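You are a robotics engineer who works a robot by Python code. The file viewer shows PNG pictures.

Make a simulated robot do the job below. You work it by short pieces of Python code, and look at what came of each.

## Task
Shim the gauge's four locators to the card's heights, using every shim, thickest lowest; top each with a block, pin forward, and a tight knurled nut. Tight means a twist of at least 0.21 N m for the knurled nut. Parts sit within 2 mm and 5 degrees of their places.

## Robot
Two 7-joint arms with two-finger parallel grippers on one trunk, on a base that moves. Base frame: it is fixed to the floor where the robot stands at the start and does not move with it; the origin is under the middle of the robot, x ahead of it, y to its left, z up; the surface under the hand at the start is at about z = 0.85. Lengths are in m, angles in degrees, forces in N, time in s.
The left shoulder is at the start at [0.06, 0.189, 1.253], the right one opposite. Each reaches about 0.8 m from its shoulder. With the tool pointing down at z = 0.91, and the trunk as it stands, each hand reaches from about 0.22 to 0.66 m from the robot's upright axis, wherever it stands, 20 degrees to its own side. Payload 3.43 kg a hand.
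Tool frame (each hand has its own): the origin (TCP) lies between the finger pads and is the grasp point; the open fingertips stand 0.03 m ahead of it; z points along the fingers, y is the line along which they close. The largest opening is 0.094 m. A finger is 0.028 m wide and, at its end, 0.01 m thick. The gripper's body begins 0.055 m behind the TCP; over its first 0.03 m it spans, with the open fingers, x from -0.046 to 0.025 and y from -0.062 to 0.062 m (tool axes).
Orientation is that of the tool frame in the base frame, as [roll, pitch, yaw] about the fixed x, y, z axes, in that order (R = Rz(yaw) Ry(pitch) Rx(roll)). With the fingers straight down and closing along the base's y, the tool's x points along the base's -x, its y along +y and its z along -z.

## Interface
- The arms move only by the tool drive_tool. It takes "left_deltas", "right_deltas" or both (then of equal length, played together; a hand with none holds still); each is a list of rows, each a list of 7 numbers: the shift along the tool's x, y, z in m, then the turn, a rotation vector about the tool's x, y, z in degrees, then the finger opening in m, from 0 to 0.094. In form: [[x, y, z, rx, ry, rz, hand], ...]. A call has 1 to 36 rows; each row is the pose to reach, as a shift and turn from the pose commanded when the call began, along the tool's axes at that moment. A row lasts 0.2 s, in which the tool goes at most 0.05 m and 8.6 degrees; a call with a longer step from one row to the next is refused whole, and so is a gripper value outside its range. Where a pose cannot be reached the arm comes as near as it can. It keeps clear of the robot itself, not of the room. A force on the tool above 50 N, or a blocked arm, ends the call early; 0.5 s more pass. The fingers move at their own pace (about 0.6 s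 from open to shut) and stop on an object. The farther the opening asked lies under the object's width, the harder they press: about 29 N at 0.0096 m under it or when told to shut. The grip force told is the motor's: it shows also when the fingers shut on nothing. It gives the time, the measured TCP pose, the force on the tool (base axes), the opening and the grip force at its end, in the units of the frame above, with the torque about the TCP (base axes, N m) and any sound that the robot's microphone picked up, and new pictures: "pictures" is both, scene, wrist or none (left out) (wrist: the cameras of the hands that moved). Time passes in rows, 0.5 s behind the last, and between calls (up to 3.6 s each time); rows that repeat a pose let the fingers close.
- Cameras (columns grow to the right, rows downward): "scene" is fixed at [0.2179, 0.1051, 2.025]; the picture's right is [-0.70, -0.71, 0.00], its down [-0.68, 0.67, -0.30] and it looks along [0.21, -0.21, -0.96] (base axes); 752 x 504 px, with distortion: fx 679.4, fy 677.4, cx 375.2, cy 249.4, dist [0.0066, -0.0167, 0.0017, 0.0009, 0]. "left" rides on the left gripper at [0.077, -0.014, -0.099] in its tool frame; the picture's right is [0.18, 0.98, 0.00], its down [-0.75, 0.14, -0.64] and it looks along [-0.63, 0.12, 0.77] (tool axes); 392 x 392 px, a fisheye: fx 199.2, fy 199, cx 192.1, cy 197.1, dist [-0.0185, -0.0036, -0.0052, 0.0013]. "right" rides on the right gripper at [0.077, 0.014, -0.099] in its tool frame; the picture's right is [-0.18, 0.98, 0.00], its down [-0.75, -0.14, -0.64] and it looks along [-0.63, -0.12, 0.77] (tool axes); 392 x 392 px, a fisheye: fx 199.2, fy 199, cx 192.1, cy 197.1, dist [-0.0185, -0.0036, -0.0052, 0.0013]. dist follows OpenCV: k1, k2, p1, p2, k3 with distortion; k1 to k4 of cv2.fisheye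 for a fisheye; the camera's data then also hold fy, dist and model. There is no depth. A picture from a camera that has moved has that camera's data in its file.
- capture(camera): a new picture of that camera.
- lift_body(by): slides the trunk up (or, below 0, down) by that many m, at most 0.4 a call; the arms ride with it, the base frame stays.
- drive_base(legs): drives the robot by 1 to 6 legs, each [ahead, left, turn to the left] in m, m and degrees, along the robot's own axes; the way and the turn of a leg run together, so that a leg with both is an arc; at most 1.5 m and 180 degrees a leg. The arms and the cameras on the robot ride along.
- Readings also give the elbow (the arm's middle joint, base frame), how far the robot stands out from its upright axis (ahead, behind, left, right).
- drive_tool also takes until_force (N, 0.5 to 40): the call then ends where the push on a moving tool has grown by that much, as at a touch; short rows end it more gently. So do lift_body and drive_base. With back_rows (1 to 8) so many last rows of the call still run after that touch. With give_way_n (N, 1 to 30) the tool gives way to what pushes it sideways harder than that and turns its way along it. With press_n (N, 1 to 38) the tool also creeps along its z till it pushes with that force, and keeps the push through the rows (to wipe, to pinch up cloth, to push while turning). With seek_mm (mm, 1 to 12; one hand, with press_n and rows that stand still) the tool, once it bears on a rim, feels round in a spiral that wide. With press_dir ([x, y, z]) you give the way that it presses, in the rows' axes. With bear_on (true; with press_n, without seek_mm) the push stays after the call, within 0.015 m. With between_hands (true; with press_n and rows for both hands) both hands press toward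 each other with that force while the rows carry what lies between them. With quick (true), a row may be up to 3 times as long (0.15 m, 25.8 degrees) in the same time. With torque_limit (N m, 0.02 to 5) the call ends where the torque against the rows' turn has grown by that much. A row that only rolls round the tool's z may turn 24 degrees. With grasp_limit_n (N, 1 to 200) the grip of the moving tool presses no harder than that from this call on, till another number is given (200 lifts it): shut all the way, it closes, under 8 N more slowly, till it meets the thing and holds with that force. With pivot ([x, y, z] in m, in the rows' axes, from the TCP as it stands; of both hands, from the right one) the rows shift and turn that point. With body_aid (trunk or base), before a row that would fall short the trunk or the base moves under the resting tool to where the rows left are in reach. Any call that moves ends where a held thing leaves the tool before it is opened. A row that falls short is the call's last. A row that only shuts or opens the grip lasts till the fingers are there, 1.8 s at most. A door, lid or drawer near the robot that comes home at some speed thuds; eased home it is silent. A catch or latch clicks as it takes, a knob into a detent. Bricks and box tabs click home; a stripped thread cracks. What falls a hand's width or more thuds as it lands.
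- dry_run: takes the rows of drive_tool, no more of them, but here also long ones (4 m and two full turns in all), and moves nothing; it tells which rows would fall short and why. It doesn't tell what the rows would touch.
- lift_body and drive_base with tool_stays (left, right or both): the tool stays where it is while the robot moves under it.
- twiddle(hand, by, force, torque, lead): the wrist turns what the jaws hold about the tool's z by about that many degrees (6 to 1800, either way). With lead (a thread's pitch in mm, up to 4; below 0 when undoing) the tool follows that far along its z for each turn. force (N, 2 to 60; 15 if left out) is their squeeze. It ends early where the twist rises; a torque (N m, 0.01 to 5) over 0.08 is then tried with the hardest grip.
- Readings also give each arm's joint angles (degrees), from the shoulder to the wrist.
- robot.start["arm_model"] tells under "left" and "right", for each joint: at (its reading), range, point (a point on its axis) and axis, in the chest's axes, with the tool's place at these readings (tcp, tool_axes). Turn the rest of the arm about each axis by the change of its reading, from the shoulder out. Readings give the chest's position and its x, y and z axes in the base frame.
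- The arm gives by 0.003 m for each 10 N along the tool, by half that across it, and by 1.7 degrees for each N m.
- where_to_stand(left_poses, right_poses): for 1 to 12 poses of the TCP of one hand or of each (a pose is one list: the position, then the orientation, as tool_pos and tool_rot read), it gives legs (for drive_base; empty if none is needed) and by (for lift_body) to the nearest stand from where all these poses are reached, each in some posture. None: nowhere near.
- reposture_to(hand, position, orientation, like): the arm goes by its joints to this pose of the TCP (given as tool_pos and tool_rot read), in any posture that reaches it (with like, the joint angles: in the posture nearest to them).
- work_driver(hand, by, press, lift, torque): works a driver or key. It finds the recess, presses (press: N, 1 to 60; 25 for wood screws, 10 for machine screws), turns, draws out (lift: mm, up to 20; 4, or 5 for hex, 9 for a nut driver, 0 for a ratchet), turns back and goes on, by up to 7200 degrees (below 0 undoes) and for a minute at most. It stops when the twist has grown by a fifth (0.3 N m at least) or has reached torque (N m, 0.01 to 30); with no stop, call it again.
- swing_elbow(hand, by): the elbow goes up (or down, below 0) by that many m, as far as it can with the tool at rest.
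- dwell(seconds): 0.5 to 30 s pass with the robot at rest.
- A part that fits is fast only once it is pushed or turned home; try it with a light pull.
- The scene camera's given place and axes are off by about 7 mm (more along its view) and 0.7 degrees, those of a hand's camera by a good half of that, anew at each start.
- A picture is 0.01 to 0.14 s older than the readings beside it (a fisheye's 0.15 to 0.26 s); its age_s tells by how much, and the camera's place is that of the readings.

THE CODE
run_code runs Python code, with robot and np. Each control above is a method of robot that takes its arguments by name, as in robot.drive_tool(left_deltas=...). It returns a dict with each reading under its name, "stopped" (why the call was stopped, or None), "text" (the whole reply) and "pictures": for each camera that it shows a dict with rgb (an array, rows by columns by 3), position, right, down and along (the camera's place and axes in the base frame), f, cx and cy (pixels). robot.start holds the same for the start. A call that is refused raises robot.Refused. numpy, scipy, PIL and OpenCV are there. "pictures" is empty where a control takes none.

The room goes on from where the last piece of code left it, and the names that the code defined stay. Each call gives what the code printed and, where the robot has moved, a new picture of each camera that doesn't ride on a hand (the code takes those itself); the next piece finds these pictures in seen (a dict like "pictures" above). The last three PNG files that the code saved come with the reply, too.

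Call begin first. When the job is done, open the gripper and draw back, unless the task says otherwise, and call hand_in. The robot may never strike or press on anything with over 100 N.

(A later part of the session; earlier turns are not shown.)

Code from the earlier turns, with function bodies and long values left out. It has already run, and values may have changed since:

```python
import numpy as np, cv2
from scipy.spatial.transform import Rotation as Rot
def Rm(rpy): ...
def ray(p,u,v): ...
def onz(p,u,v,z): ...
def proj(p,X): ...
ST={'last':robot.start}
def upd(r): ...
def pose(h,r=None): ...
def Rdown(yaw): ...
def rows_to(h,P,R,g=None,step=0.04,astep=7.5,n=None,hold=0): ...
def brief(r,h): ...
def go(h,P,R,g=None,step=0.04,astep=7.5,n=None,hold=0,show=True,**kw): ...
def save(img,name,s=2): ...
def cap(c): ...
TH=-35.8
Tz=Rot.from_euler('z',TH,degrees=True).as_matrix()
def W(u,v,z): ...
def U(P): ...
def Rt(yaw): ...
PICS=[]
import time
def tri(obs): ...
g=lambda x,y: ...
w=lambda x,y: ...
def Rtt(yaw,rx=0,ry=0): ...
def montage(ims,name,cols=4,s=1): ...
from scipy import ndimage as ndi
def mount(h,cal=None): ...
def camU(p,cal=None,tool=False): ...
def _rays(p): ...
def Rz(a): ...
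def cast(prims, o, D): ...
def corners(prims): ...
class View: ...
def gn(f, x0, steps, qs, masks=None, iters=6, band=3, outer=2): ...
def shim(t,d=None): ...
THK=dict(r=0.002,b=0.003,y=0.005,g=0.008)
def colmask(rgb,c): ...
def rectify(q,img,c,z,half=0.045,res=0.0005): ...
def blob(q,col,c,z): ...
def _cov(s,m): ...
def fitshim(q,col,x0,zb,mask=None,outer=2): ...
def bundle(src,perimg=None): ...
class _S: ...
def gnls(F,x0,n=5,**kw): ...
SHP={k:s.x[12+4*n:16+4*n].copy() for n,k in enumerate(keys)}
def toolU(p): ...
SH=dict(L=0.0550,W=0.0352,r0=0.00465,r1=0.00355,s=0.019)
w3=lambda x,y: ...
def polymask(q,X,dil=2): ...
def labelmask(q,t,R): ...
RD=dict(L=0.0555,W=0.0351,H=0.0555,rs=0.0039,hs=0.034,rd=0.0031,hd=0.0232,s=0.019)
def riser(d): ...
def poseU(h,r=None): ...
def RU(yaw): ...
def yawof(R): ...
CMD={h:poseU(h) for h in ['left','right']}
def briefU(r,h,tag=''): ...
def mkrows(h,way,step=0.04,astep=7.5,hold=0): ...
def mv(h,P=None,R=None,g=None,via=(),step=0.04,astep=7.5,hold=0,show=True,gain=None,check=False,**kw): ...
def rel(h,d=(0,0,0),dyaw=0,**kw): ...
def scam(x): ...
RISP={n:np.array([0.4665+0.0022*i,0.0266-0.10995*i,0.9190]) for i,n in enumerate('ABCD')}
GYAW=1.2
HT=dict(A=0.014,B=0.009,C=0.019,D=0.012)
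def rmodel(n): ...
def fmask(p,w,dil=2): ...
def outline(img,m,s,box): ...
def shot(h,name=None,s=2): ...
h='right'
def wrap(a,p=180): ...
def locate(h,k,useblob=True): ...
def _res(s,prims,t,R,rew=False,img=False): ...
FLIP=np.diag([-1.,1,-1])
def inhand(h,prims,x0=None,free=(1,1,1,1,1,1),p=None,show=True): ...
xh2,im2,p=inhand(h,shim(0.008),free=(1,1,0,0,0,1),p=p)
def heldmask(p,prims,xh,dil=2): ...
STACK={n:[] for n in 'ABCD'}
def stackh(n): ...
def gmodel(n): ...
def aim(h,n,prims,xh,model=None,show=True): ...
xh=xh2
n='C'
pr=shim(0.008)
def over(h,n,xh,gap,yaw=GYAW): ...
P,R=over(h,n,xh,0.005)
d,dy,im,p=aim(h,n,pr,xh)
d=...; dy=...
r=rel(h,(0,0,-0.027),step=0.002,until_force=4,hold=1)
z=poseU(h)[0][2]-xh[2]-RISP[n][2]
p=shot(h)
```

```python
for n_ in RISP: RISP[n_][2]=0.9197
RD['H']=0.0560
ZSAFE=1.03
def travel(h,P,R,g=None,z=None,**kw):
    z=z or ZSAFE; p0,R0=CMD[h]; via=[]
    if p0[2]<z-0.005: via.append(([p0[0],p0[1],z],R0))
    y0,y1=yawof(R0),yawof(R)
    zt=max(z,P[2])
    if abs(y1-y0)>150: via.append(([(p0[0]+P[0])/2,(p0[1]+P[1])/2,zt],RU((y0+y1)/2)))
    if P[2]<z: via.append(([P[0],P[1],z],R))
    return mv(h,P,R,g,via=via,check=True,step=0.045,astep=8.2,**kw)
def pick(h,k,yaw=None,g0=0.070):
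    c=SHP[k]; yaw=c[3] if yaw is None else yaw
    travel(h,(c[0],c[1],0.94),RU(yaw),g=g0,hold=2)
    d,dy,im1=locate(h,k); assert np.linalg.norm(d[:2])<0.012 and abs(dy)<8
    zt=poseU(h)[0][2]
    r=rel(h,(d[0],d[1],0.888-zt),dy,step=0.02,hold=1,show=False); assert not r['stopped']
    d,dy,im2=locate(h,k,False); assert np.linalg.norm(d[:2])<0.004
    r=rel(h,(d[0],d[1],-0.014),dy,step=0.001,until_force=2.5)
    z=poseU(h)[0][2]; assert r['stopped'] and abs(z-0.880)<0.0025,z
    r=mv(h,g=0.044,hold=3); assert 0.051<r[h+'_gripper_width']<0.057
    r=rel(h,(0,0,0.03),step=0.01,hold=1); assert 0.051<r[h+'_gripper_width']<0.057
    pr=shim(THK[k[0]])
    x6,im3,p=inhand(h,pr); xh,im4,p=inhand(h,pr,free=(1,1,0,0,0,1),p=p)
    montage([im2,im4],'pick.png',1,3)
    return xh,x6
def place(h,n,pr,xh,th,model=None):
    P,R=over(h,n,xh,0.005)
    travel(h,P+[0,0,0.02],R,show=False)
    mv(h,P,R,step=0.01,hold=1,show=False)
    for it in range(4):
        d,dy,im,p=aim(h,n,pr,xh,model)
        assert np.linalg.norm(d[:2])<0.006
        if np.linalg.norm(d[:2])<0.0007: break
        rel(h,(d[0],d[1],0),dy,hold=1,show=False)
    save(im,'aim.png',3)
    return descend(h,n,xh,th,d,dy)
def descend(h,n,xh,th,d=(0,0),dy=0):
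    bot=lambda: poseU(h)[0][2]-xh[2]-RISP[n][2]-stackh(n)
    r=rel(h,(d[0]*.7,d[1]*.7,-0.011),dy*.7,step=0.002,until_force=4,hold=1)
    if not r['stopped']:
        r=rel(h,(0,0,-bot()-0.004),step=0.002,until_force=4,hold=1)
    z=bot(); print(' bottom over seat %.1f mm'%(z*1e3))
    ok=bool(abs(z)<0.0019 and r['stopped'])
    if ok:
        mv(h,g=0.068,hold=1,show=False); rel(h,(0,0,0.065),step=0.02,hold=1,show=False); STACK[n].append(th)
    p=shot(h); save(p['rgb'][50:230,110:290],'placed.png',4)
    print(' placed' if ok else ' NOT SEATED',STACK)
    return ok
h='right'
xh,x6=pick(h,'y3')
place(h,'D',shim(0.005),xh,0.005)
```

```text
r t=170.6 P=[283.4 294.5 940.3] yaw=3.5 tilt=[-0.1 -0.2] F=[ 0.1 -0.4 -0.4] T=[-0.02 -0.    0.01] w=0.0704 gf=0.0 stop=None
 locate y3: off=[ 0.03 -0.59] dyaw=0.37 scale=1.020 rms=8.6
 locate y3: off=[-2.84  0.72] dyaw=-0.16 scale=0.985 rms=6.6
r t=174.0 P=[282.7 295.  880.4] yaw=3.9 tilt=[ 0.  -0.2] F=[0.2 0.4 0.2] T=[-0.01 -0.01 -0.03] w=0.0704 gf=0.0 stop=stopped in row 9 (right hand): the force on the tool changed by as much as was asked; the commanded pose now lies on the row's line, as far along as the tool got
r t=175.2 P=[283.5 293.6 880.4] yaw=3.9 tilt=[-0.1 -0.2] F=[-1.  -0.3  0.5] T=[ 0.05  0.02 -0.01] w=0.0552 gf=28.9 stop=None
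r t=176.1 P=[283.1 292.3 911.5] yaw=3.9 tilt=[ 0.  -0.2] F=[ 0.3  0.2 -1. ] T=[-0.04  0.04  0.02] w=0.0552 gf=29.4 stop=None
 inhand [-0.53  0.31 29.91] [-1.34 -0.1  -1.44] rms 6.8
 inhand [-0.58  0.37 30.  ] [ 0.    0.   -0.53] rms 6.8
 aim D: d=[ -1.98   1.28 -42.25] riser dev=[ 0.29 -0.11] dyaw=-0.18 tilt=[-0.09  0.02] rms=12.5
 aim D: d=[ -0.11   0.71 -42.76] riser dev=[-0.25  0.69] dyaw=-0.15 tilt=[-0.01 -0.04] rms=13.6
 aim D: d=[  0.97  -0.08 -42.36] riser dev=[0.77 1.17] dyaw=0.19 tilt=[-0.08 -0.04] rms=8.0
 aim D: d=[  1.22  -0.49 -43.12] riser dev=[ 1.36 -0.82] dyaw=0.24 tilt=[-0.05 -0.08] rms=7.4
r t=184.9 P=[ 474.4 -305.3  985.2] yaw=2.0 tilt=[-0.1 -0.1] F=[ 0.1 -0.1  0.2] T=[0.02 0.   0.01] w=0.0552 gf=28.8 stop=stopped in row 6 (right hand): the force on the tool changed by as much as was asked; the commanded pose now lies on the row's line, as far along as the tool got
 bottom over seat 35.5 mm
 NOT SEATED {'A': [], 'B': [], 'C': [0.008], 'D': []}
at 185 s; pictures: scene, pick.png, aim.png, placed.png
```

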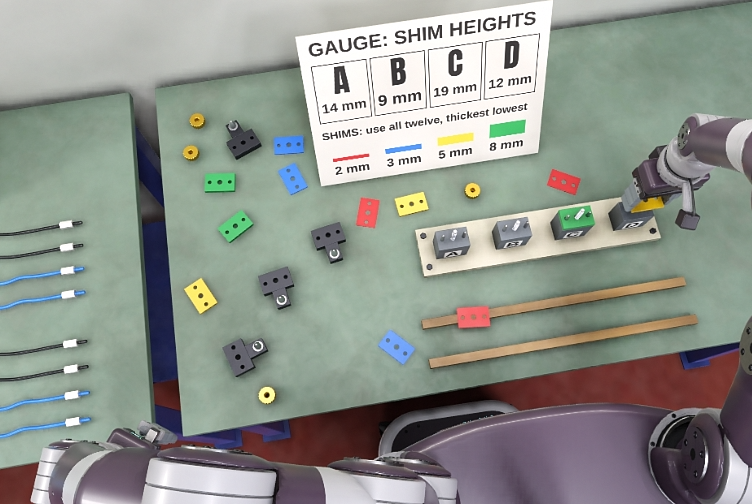

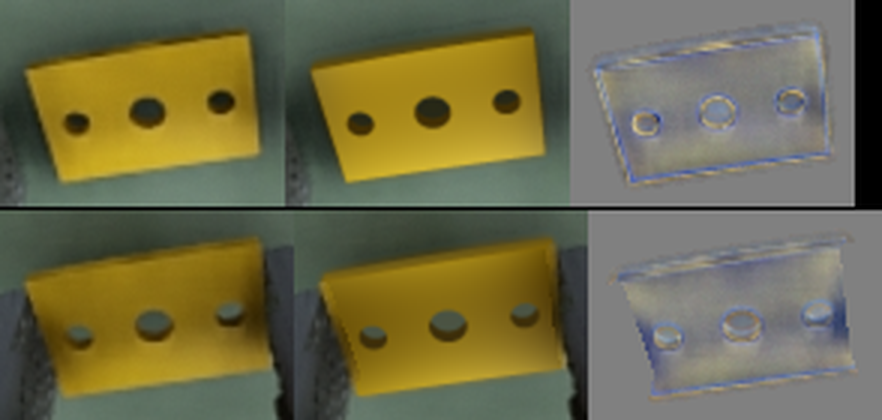

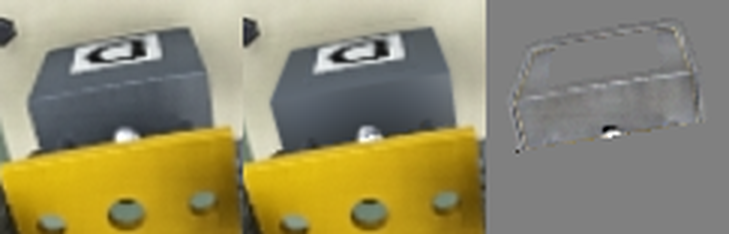

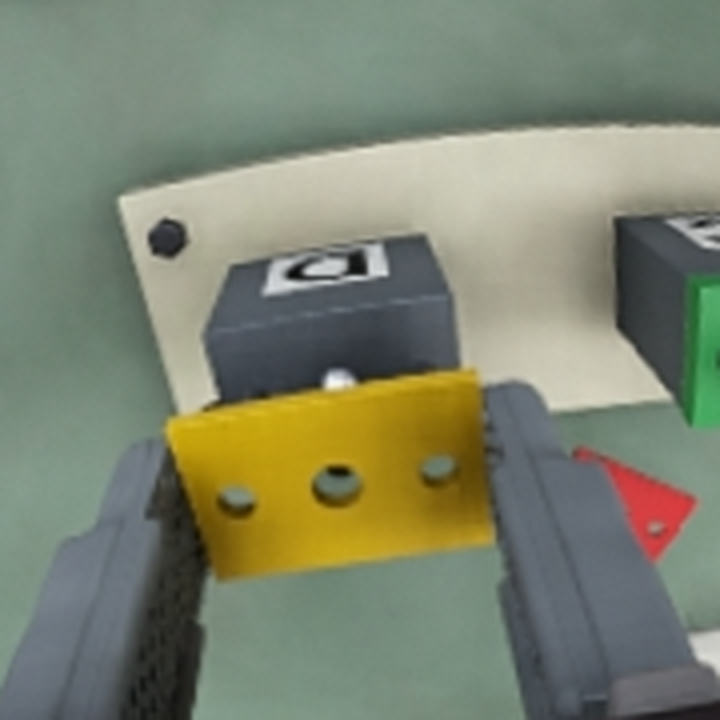

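```python
def vcost(V,prims,t,R):
    w=V.w; e=V.res(prims,t,R).reshape(-1,3)/w[:,None]
    return np.sum(np.sqrt(1+(e**2).sum(1)/15**2))
def grid2(f,x0,ij,q,m,spans=(0.0009,0.0004),ns=(2,1),band=3):
    x=np.array(x0,float)
    for sp,N in zip(spans,ns):
        for rep in range(3):
            V=View(q,*f(x,0),mask=m,band=band); V.w[:]=1; G=[];C=[]
            for a in range(-N,N+1):
                for b in range(-N,N+1):
                    y=x.copy(); y[ij[0]]+=a*sp; y[ij[1]]+=b*sp; G.append((a,b)); C.append(vcost(V,*f(y,0)))
            G=np.array(G,float); C=np.array(C); g=G[C.argmin()]
            if np.abs(g).max()<N:
                k=np.abs(G-g).max(1)<=1; D=G[k]-g
                c=np.linalg.lstsq(np.c_[np.ones(9),D,D**2,D[:,0]*D[:,1]],C[k],rcond=None)[0]
                H=np.array([[2*c[3],c[5]],[c[5],2*c[4]]])
                if np.all(np.linalg.eigvalsh(H)>0): g=g+np.clip(-np.linalg.solve(H,c[1:3]),-1,1)
                x[list(ij)]+=g*sp; break
            x[list(ij)]+=g*sp
    return x,View(q,*f(x,0),mask=m,band=band)
def aim(h,n,prims,xh,model=None,show=True,p=None):
    p=p or shot(h); q=camU(p); t0=RISP[n]; M=model or gmodel(n)
    m=fmask(p,p['w'])|heldmask(p,prims,xh)|labelmask(q,t0,Rz(GYAW))
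    f=lambda y,j:(M,y[:3],Rz(y[3]))
    y,V=grid2(f,[*t0,GYAW],(0,1),q,m)
    t,R=toolU(p); s=t+R@xh[:3]; d=y[:3]-s
    dy=wrap(GYAW-yawof(R)-xh[5])
    if show: print(f' aim {n}: d={(d*1e3).round(2)} riser dev={((y[:2]-t0[:2])*1e3).round(2)} dyaw={dy:.2f} tilt={np.degrees(R[:2,2]).round(2)} rms={V.rms:.1f}')
    return d,dy,V.res(*f(y,0),img=True),p
pr=shim(0.005); t0=time.time()
for p in PICS[-5:]: aim(h,'D',pr,xh,p=p)
print(time.time()-t0)
rel(h,(0,0,0.004),hold=1)
x6,im,p=inhand(h,pr); xh,im,p=inhand(h,pr,free=(1,1,0,0,0,1),p=p)
d,dy,im2,p=aim(h,'D',pr,xh,p=p)
montage([im,im2],'m.png',1,4)
```

```text
aim D: d=[ -1.76   1.17 -42.25] riser dev=[ 0.51 -0.22] dyaw=-0.18 tilt=[-0.09  0.02] rms=12.0
 aim D: d=[  0.16   0.71 -42.76] riser dev=[0.02 0.68] dyaw=-0.15 tilt=[-0.01 -0.04] rms=13.3
 aim D: d=[  1.28  -0.13 -42.36] riser dev=[1.08 1.12] dyaw=0.19 tilt=[-0.08 -0.04] rms=7.6
 aim D: d=[  1.69  -0.5  -43.12] riser dev=[ 1.83 -0.82] dyaw=0.24 tilt=[-0.05 -0.08] rms=6.7
 aim D: d=[ -1.32   0.67 -36.16] riser dev=[ 0.59 -0.63] dyaw=-0.27 tilt=[-0.12 -0.07] rms=6.1
7.0528788566589355
r t=185.5 P=[ 474.2 -303.8  988.7] yaw=2.0 tilt=[-0.1 -0.1] F=[-0.   0.6 -0.3] T=[ 0.01 -0.01  0.04] w=0.0552 gf=29.3 stop=None
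 inhand [-0.18  0.21 29.4 ] [-1.06  0.63 -0.66] rms 12.6
 inhand [-0.57  0.17 30.  ] [ 0.    0.   -0.13] rms 12.6
 aim D: d=[ -1.29   0.25 -39.44] riser dev=[ 0.9  -0.45] dyaw=-0.66 tilt=[-0.1  -0.09] rms=8.0
at 186 s; pictures: scene, m.png
```

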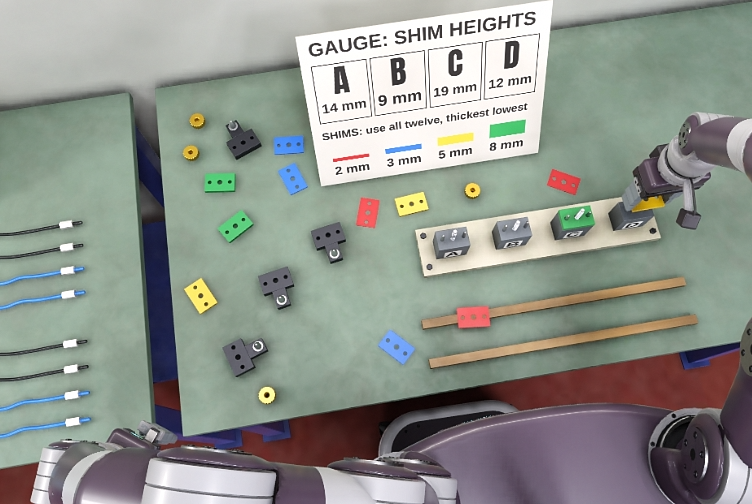

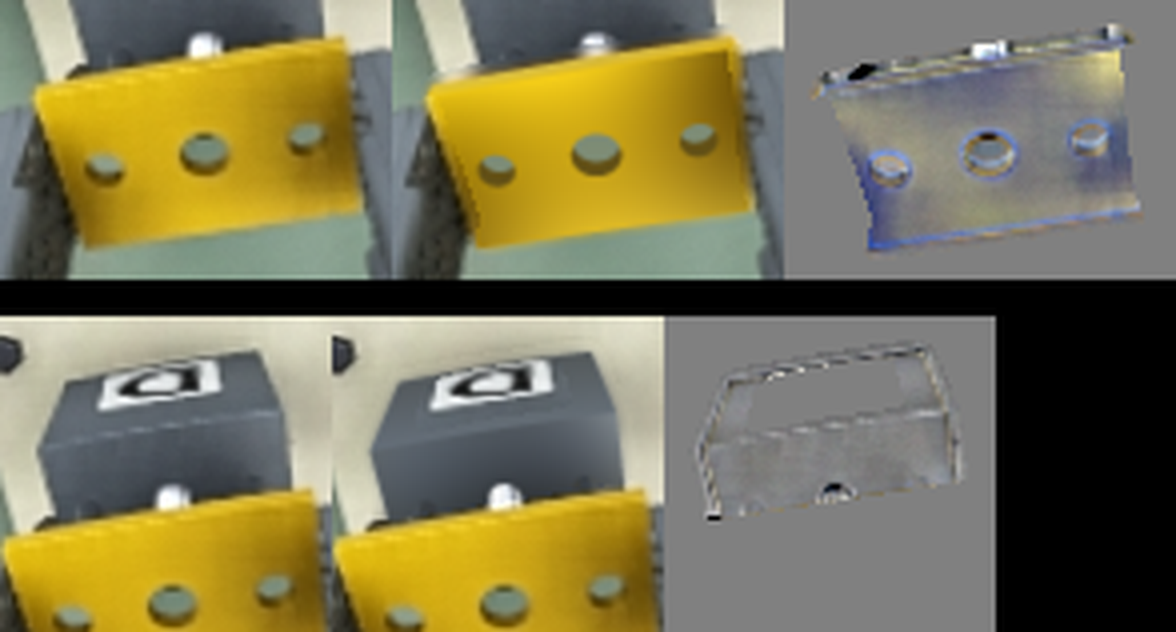

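```python
def labelmask(q,t,R):
    return polymask(q,np.array([[-0.018,a,b] for a,b in [(-.0185,-.007),(.0185,-.007),(.0185,-.052),(-.0185,-.052)]])@R.T+t,1)
for p in PICS[-6:]: aim(h,'D',pr,xh,p=p)
def place(h,n,pr,xh,th,model=None,start=True,gopen=0.068):
    tip=RISP[n][2]+HT[n]+0.025
    gap=lambda: poseU(h)[0][2]-xh[2]-tip
    bot=lambda: poseU(h)[0][2]-xh[2]-RISP[n][2]-stackh(n)
    P,R=over(h,n,xh,0.014)
    if start: travel(h,P+[0,0,0.015],R,show=False)
    else: rel(h,(0,0,0.025-gap()),show=False)
    mv(h,P,R,step=0.01,hold=1,show=False)
    for dz in (0.005,0.005):
        d,dy,im,p=aim(h,n,pr,xh,model); assert np.linalg.norm(d[:2])<0.006
        rel(h,(d[0]*.9,d[1]*.9,-dz),dy*.6,step=0.003,hold=1,show=False)
    ok=False
    for tr in range(5):
        d,dy,im,p=aim(h,n,pr,xh,model); save(im,'aim.png',3); assert np.linalg.norm(d[:2])<0.005
        lat=np.linalg.norm(d[:2])
        if lat>0.0012 or tr>0:
            r=rel(h,(d[0]*.9,d[1]*.9,0),dy*.6,hold=1,show=False); d=d*0; dy=0
        r=rel(h,(d[0]*.7,d[1]*.7,-max(gap()+0.006,0.005)),dy*.6,step=0.002,until_force=4,hold=1,show=False)
        if not r['stopped']:
            r=rel(h,(0,0,-bot()-0.004),step=0.002,until_force=4,hold=1,show=False)
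        briefU(r,h); z=bot(); print(' bottom over seat %.1f mm, over tip %.1f'%(z*1e3,gap()*1e3))
        ok=bool(abs(z)<0.0018 and r['stopped'])
        if ok or z<0.008: break
    if ok:
        mv(h,g=gopen,hold=1,show=False); rel(h,(0,0,0.065),step=0.02,hold=1,show=False); STACK[n].append(th)
    p=shot(h); save(p['rgb'][50:230,110:290],'placed.png',4)
    print(' placed' if ok else ' NOT SEATED',STACK)
    return ok
place(h,'D',pr,xh,0.005,start=False)
```

```text
aim D: d=[ -1.64   1.36 -42.25] riser dev=[ 0.63 -0.23] dyaw=-0.58 tilt=[-0.09  0.02] rms=8.3
 aim D: d=[  0.12   0.9  -42.76] riser dev=[-0.02  0.67] dyaw=-0.55 tilt=[-0.01 -0.04] rms=8.0
 aim D: d=[  1.3    0.07 -42.36] riser dev=[1.1  1.12] dyaw=-0.22 tilt=[-0.08 -0.04] rms=5.9
 aim D: d=[  1.78  -0.3  -43.12] riser dev=[ 1.91 -0.83] dyaw=-0.16 tilt=[-0.05 -0.08] rms=6.5
 aim D: d=[ -1.25   0.87 -36.16] riser dev=[ 0.66 -0.64] dyaw=-0.67 tilt=[-0.12 -0.07] rms=5.0
 aim D: d=[ -1.18   0.24 -39.44] riser dev=[ 1.01 -0.46] dyaw=-0.66 tilt=[-0.1  -0.09] rms=7.4
 aim D: d=[ -0.1   -0.82 -51.17] riser dev=[0.79 0.67] dyaw=-0.14 tilt=[ 0.28 -0.21] rms=7.6
 aim D: d=[  0.29  -0.84 -46.83] riser dev=[ 1.35 -0.67] dyaw=-0.20 tilt=[ 0.21 -0.21] rms=7.6
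 aim D: d=[ -0.33   0.14 -40.31] riser dev=[-0.71 -0.18] dyaw=-0.11 tilt=[ 0.17 -0.17] rms=7.6
r t=194.2 P=[ 472.6 -303.   949.7] yaw=1.2 tilt=[0.1 0.1] F=[ 0.1 -0.2 -0.5] T=[-0.03  0.02  0.02] w=0.0552 gf=29.0 stop=stopped in row 19 (right hand): the force on the tool changed by as much as was asked; the commanded pose now lies on the row's line, as far along as the tool got
 bottom over seat 0.0 mm, over tip -37.0
 placed {'A': [], 'B': [], 'C': [0.008], 'D': [0.005]}
at 196 s; pictures: scene, aim.png, placed.png
```

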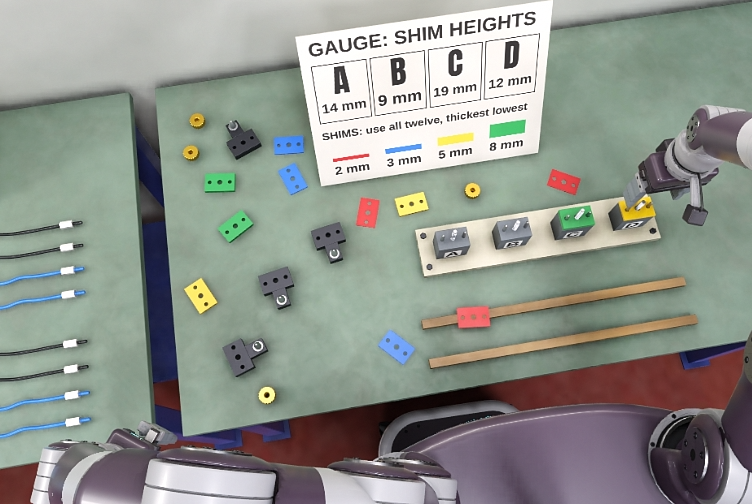

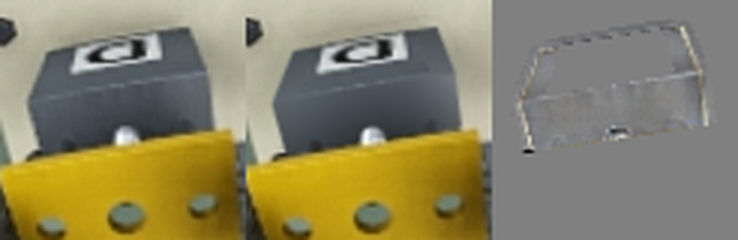

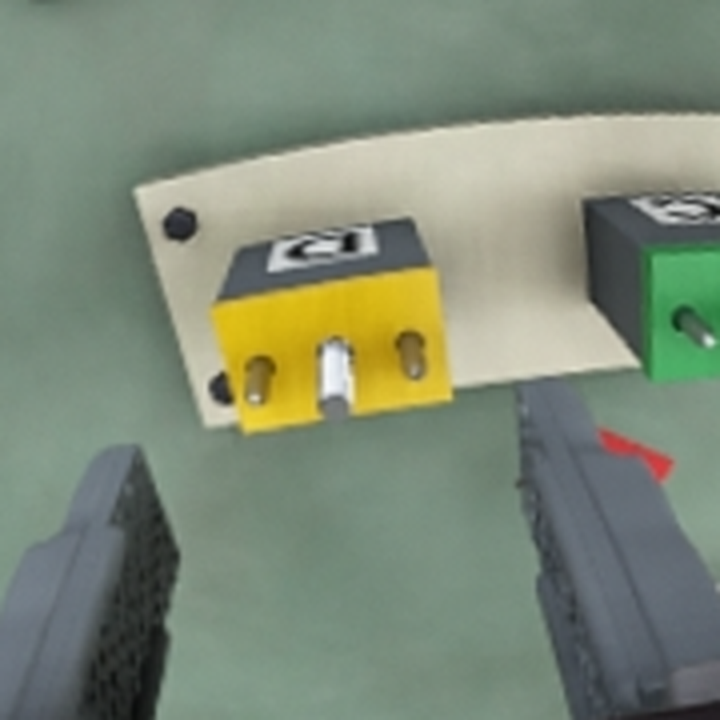

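```python
def posel(P,R): 
    return [float(v) for v in [*(Tz@np.array(P)),*Rot.from_matrix(Tz@R).as_euler('xyz',degrees=True)]]
for hh,k in [('right','y2'),('right','r2'),('right','r1'),('left','y2'),('left','r1'),('left','g2'),('left','g1'),('left','b2'),('left','b1')]:
    c=SHP[k]; r=robot.where_to_stand(**{hh+'_poses':[posel((c[0],c[1],z),RU(c[3])) for z in (0.875,1.0)]})
    print(hh,k,r['text'][:200].replace('\n',' | '))
for c in [(0.794,0.463),(0.732,0.379)]:
    r=robot.where_to_stand(left_poses=[posel((c[0],c[1],z),RU(0)) for z in (0.875,0.95)]); print(c,r['text'][:200].replace('\n',' | '))
montage([PICS[i]['rgb'] for i in (15,20,29,35)],'m.png',2,2)
```

```text
right y2 legs: [[0.15, 0.075, 0.0]] | by: 0.0
right r2 legs: [[0.075, 0.0, 0.0]] | by: 0.0
right r1 legs: [[0.15, 0.075, 0.0]] | by: 0.0
left y2 legs: [[0.075, 0.0, 0.0]] | by: 0.0
left r1 legs: [[0.075, 0.0, 0.0]] | by: 0.0
left g2 legs: [[0.15, 0.0, 0.0]] | by: 0.0
left g1 legs: [[0.15, 0.15, 0.0]] | by: -0.1
left b2 legs: [[0.15, 0.075, 0.0]] | by: 0.0
left b1 legs: [[0.075, 0.15, 0.0], [0.0, 0.0, -60.0]] | by: -0.1
(0.794, 0.463) legs: None | by: None
(0.732, 0.379) legs: [[0.075, 0.225, 0.0], [0.0, 0.0, -60.0]] | by: -0.1
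at 196 s; pictures: scene, m.png
```

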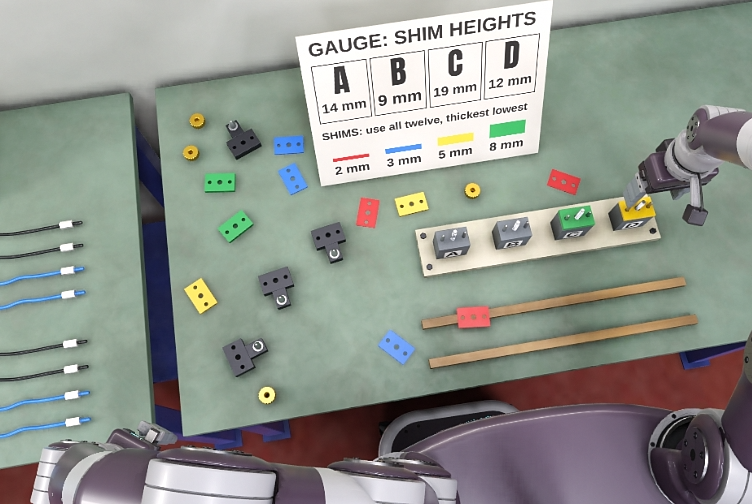

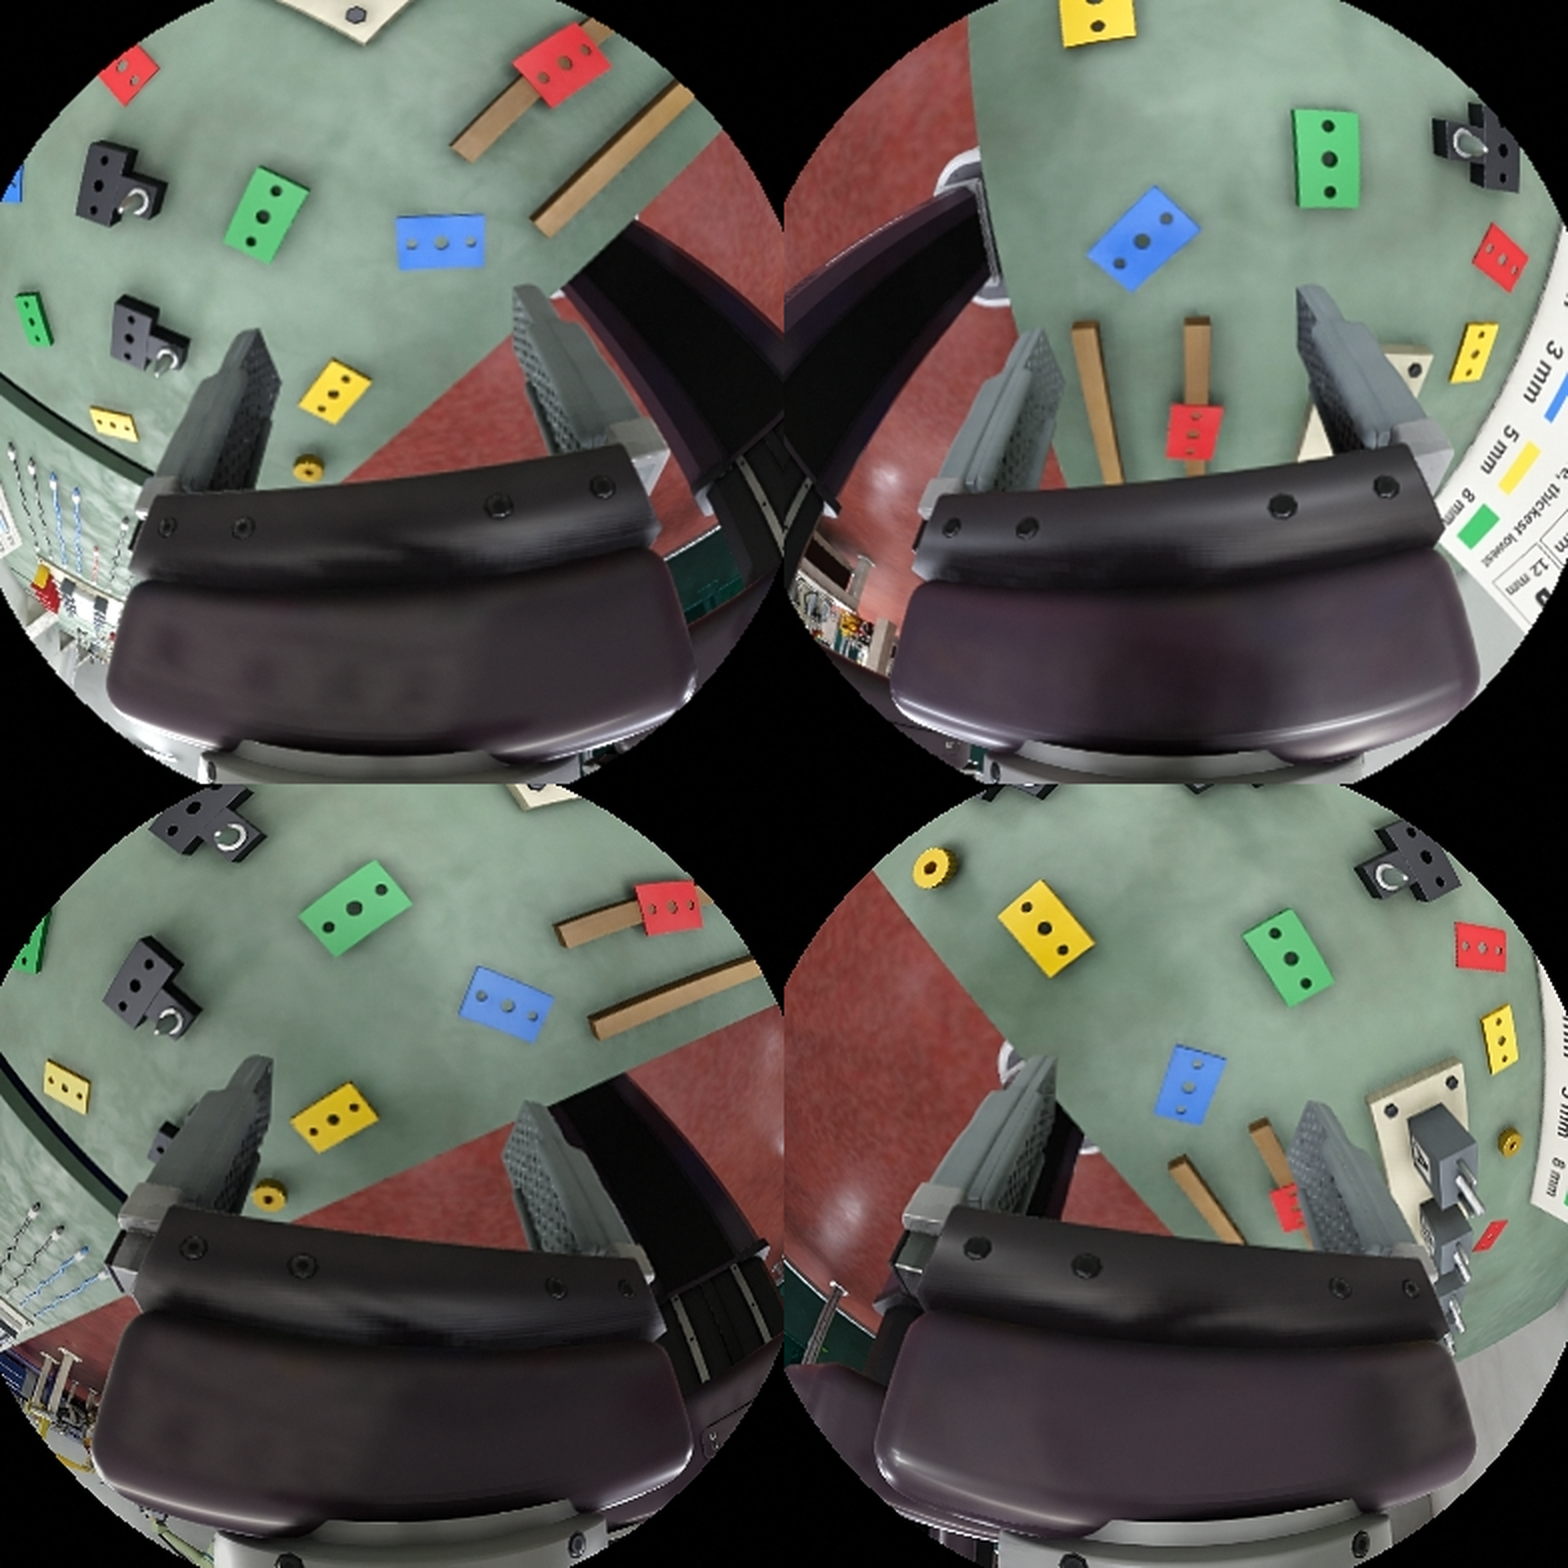

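```python
h='left'; n0=len(PICS)
def Rtilt(yaw,ry): return RU(yaw)@Rot.from_rotvec([0,ry,0],degrees=True).as_matrix()
for P,yaw,ry in [((0.05,0.56,1.0),-30,-10),((0.02,0.56,0.92),-50,-20),((0.04,0.58,0.95),-90,-25)]:
    R=Rtilt(yaw,ry)
    try: mv(h,P,R,g=0.094,hold=2,check=True); shot(h)
    except RuntimeError as e: print(P,e)
montage([p['rgb'][:270] for p in PICS[n0:]],'m.png',2,2.5)
```

```text
l t=199.3 P=[ 49.2 558.7 999.5] yaw=-29.9 tilt=[ 8.9 -5.1] F=[-0.5  1.   0.6] T=[ 0.02  0.01 -0.02] w=0.0939 gf=0.2 stop=None
l t=200.6 P=[ 20.  558.3 921.5] yaw=-50.0 tilt=[ 12.8 -15. ] F=[ 0.5 -0.2  0.2] T=[ 0.03 -0.02 -0.01] w=0.0939 gf=0.0 stop=None
(0.04, 0.58, 0.95) left hand would fall short: row 5, 6, 7, 8 (row 5: joint 6, 7 at its end (1 is at the shoulder); short by 0.006 m and 7.0 degrees; no clear posture reaches the last pose from here; it does with the base 0.071 m ahead and 0.071 to the left; it does with the tool turned by [8.0, 11.0, -6.0] degrees about the base axes; with body_aid the robot looks for a place from which the rows are in reach)
at 201 s; pictures: scene, m.png
```

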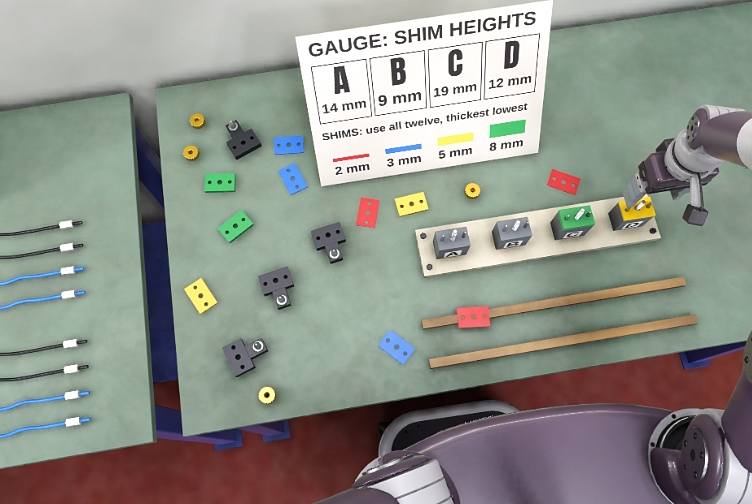

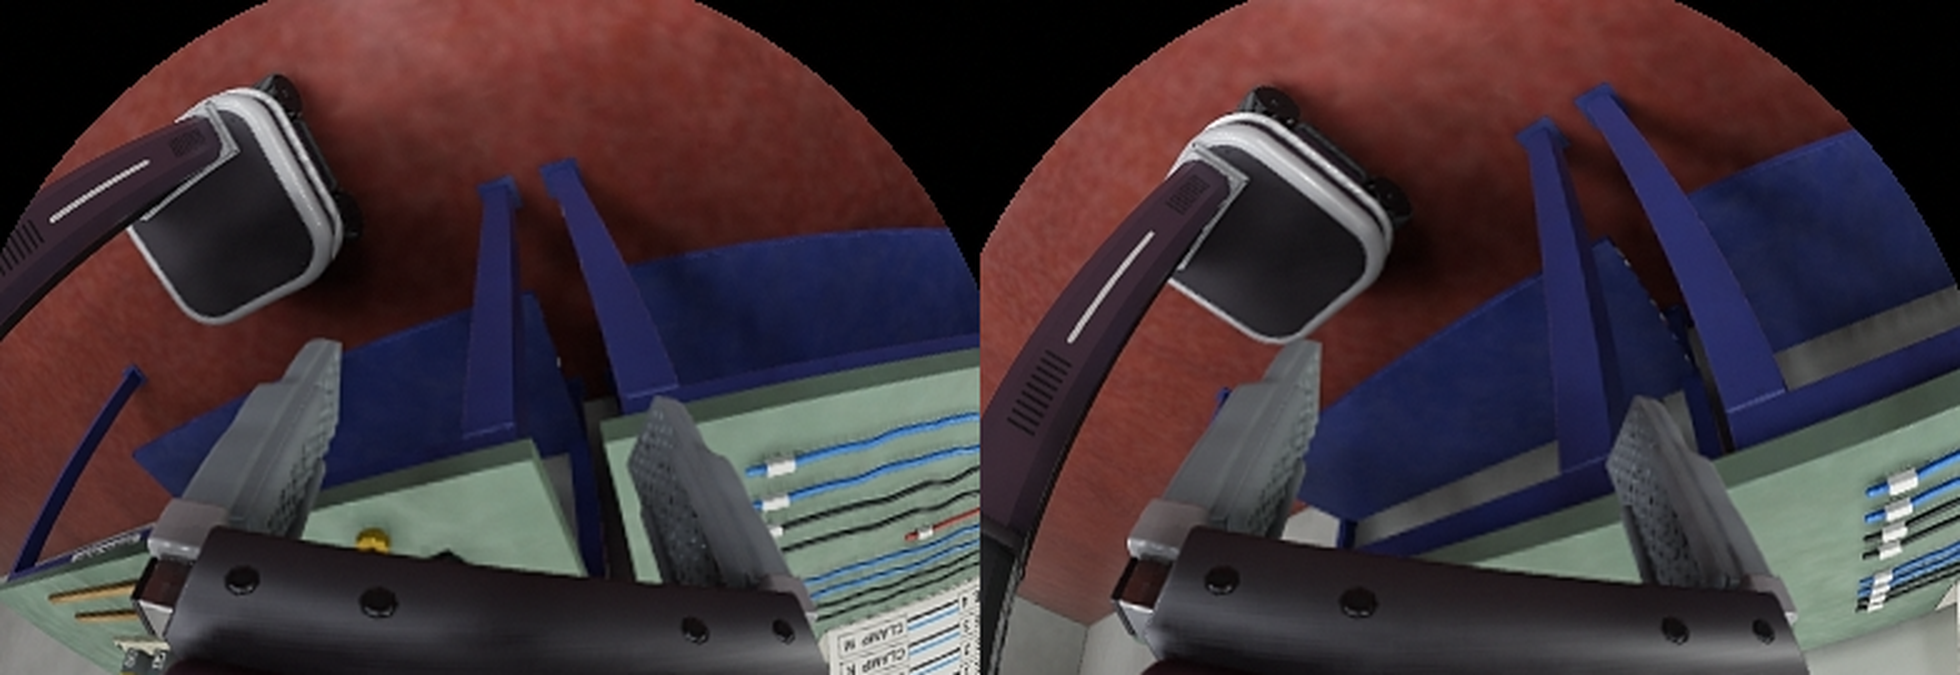

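```python
qa,qb=camU(PICS[n0]),camU(PICS[n0+1])
wa=lambda x,y:((x+.5)/2.5-.5,(y+.5)/2.5-.5); wb=lambda x,y:wa(x-980,y)
for n_,a,b in [('foot front right',(479,186),(1517,135)),('foot front left',(513,177),(1549,117)),('shelf corner',(531,294),(1608,240)),('column base front left',(240,152),(1249,180)),('column base front right',(143,219),(1176,271)),('leg top right',(464,436),(1560,473)),('table corner',(541,457),(1690,470)),('base front right',(205,323),(1280,342)),('base front left',(338,250),(1388,250))]:
    X,e=tri([(qa,*wa(*a)),(qb,*wb(*b))]); print(n_,X.round(3),e)
print('foot',onz(qa,*wa(479,186),0).round(3),onz(qa,*wa(513,177),0).round(3),'right foot',onz(qa,*wa(135,370),0).round(3))
for z in (0.15,0.2,0.25): print(z,'shelf',onz(qa,*wa(531,294),z).round(3),onz(qa,*wa(133,453),z).round(3))
print('wheel',onz(qa,*wa(360,215),0.05).round(3),onz(qa,*wa(295,85),0.05).round(3))
# column front edge against height, assuming v=+0.09
for pt in [(215,165),(150,207),(80,258),(5,330)]:
    d=ray(qa,*wa(*pt)); o=qa['position']
    print([ (o+d*(v-o[1])/d[1]).round(3) for v in (0.09,-0.09)])
print(ST['last']['stands out'],ST['last']['robot x, y, heading'])
r=mv(h,(0.12,0.52,1.10),RU(40),check=True)
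```

```text
foot front right [0.217 0.455 0.017] [array([0., 0.]), array([-0., -0.])]
foot front left [0.22  0.529 0.013] [array([-0., -0.]), array([0.1, 0. ])]
shelf corner [0.408 0.502 0.22 ] [array([0.4, 0.1]), array([-0.4, -0. ])]
column base front left [-0.082  0.147  0.27 ] [array([-0.1, -0.1]), array([0.2, 0.1])]
column base front right [-0.089 -0.069  0.321] [array([-0.3, -0.3]), array([0.4, 0.2])]
leg top right [0.228 0.468 0.783] [array([-0.1, -0. ]), array([0.1, 0. ])]
table corner [0.266 0.543 0.792] [array([ 8.4, -0.9]), array([-8.8,  2.2])]
base front right [ 0.198 -0.178  0.221] [array([-0.1, -0.1]), array([0.1, 0. ])]
base front left [0.157 0.248 0.341] [array([-0.1, -0. ]), array([0.1, 0. ])]
foot [0.221 0.453 0.   ] [0.224 0.528 0.   ] right foot [ 0.269 -0.749  0.   ]
0.15 shelf [0.443 0.493 0.15 ] [ 0.473 -0.874  0.15 ]
0.2 shelf [0.418 0.498 0.2  ] [ 0.446 -0.796  0.2  ]
0.25 shelf [0.392 0.503 0.25 ] [ 0.418 -0.717  0.25 ]
wheel [0.177 0.2   0.05 ] [-0.164  0.208  0.05 ]
[array([-0.087,  0.09 ,  0.268]), array([-0.105, -0.09 , -0.027])]
[array([-0.084,  0.09 ,  0.478]), array([-0.101, -0.09 ,  0.259])]
[array([-0.086,  0.09 ,  0.642]), array([-0.104, -0.09 ,  0.482])]
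[array([-0.085,  0.09 ,  0.788]), array([-0.102, -0.09 ,  0.681])]
[0.522, 0.25, 0.667, 0.351] [-0.0023, 0.0024, -36.1]
l t=203.8 P=[ 119.9  518.4 1098.9] yaw=39.9 tilt=[-0.1  0.2] F=[-0.1  0.  -0.8] T=[ 0.01 -0.01  0.02] w=0.0939 gf=0.0 stop=None
at 204 s; pictures: scene
```

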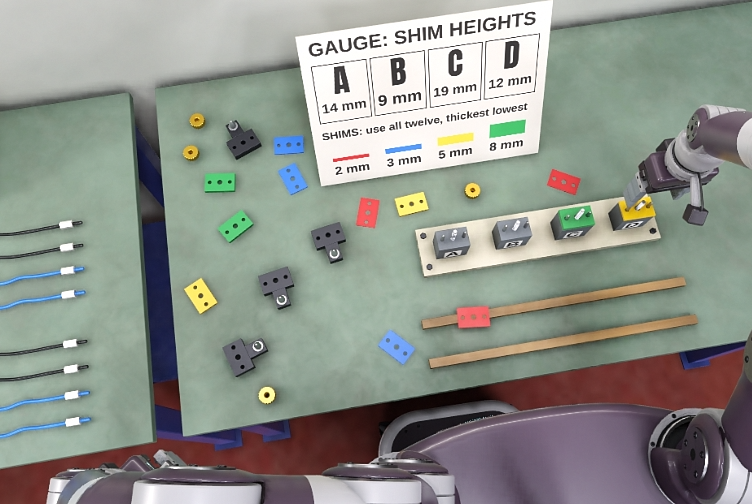

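```python
def baseU():
    x,y,a=ST['last']['robot x, y, heading']; b=Tz.T@np.array([x,y,0]); return b[0],b[1],a-TH
def drive_to(u,v,a=0):
    bu,bv,ba=baseU(); d=Rz(ba).T@np.array([u-bu,v-bv,0])
    legs=[[float(d[0]),float(d[1]),0.]]
    if abs(a-ba)>1.0: legs.append([0.,0.,float(a-ba)])
    r=upd(robot.drive_base(legs=legs))
    for hh in CMD: CMD[hh]=poseU(hh)
    print('base',np.round(baseU(),3),r['stopped'],r['stands out']); return r
def park(h):
    bu,bv,ba=baseU(); o=np.array([bu,bv,0])
    P,y=((0.18,-0.48,1.10),-40) if h=='right' else ((0.12,0.52,1.10),40)
    return travel(h,o+Rz(ba)@np.array(P),RU(y+ba),show=False)
park('right')
drive_to(0.12,0.0)
h='right'
xh,x6=pick(h,'y2')
```

```text
base [ 0.121 -0.002 -0.1  ] None [0.264, 0.259, 0.575, 0.535]
r t=211.9 P=[565.   80.8 938.6] yaw=6.4 tilt=[-0.2 -0.2] F=[ 0.6 -1.3 -0.2] T=[ 0.01  0.01 -0.01] w=0.0703 gf=0.0 stop=None
 locate y2: off=[ 0.05 -0.96] dyaw=0.08 scale=1.026 rms=7.2
 locate y2: off=[-2.98 -0.71] dyaw=0.13 scale=0.993 rms=5.9
r t=215.6 P=[564.3  79.3 879.4] yaw=6.4 tilt=[-0.2 -0.1] F=[0.6 0.8 0.2] T=[-0.02 -0.01 -0.01] w=0.0703 gf=0.1 stop=stopped in row 12 (right hand): the force on the tool changed by as much as was asked; the commanded pose now lies on the row's line, as far along as the tool got
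r t=216.8 P=[563.6  79.8 880.4] yaw=6.4 tilt=[-0.2 -0.2] F=[-0.8  0.6  0.4] T=[-0.02 -0.01  0.02] w=0.0552 gf=28.9 stop=None
r t=217.8 P=[564.1  79.6 911.2] yaw=6.4 tilt=[-0.2 -0.1] F=[-0.8  0.6 -1. ] T=[-0.05 -0.02  0.08] w=0.0552 gf=29.2 stop=None
 inhand [ 0.68  0.25 29.71] [-0.51 -0.12 -0.65] rms 7.6
 inhand [ 0.53  0.26 30.  ] [ 0.   0.  -0.4] rms 7.6
at 218 s; pictures: scene, pick.png
```

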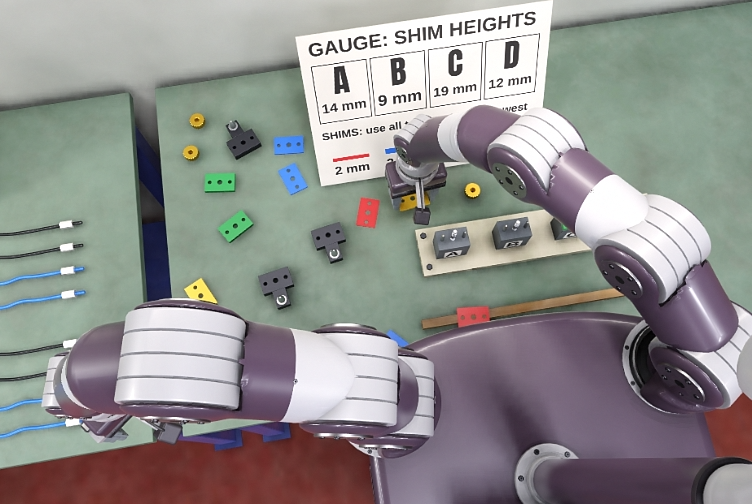

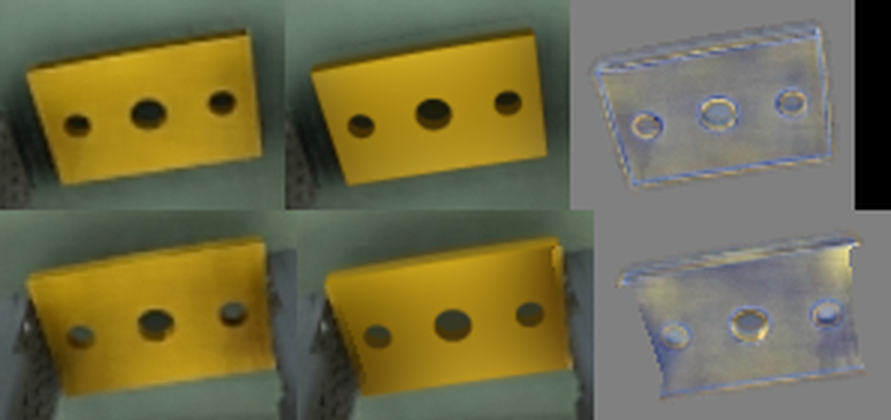

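```python
xh[5]=0
place(h,'D',shim(0.005),xh,0.005)
```

```text
aim D: d=[ -0.87  -0.18 -51.18] riser dev=[-0.68  0.17] dyaw=-0.16 tilt=[0.08 0.19] rms=13.0
 aim D: d=[ 2.000e-02 -1.400e-01 -4.677e+01] riser dev=[-1.06 -0.5 ] dyaw=-0.11 tilt=[0.11 0.19] rms=10.3
 aim D: d=[  0.38  -0.08 -41.05] riser dev=[-0.18  0.08] dyaw=0.35 tilt=[0.04 0.21] rms=8.1
r t=228.2 P=[ 472.3 -303.4  957.4] yaw=1.4 tilt=[-0.1  0.2] F=[ 1.1  0.3 -0.6] T=[-0.01 -0.04  0.  ] w=0.0552 gf=29.0 stop=stopped in row 16 (right hand): the force on the tool changed by as much as was asked; the commanded pose now lies on the row's line, as far along as the tool got
 bottom over seat 2.7 mm, over tip -29.3
 NOT SEATED {'A': [], 'B': [], 'C': [0.008], 'D': [0.005]}
at 228 s; pictures: scene, aim.png, placed.png
```

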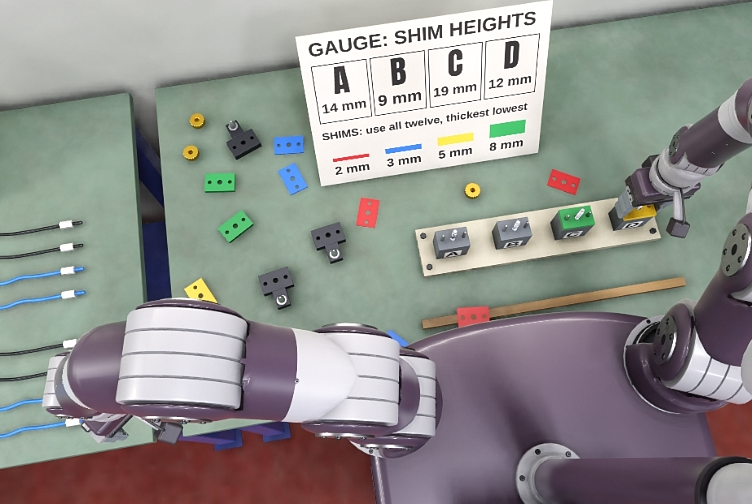

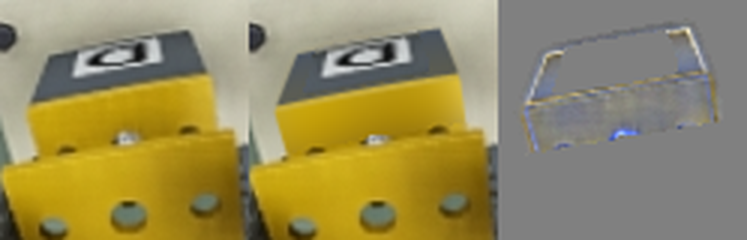

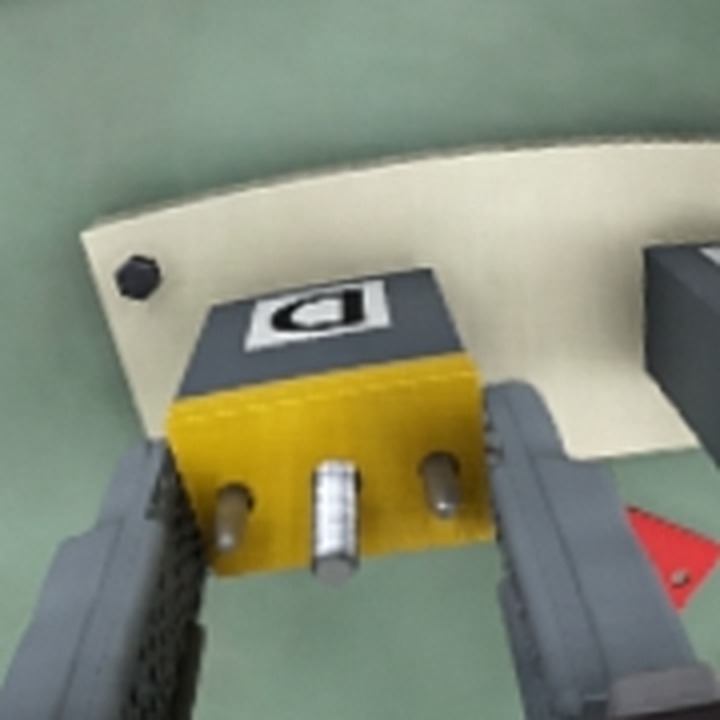

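```python
n='D'
r=rel(h,(0,0,-0.006),step=0.001,until_force=5,hold=1)
z=poseU(h)[0][2]-xh[2]-RISP[n][2]-stackh(n); print(z)
if z<0.003:
    mv(h,g=0.068,hold=1); p1=shot(h); rel(h,(0,0,0.065),step=0.02,hold=1,show=False); STACK[n].append(0.005)
    p=shot(h); montage([p1['rgb'][50:230,110:290],p['rgb'][50:230,110:290]],'placed.png',2,4)
```

```text
r t=229.3 P=[ 472.2 -304.   957.5] yaw=1.4 tilt=[-0.   0.2] F=[ 1.3  0.4 -1. ] T=[ 0.01 -0.04 -0.02] w=0.0552 gf=28.9 stop=stopped in row 3 (right hand): the force on the tool changed by as much as was asked; the commanded pose now lies on the row's line, as far along as the tool got
0.002800000000000029
r t=229.9 P=[ 471.9 -303.7  957.4] yaw=1.4 tilt=[-0.1  0.2] F=[-0.3  0.5  0.5] T=[ 0.01 -0.03  0.  ] w=0.0682 gf=0.0 stop=None
at 231 s; pictures: scene, placed.png
```

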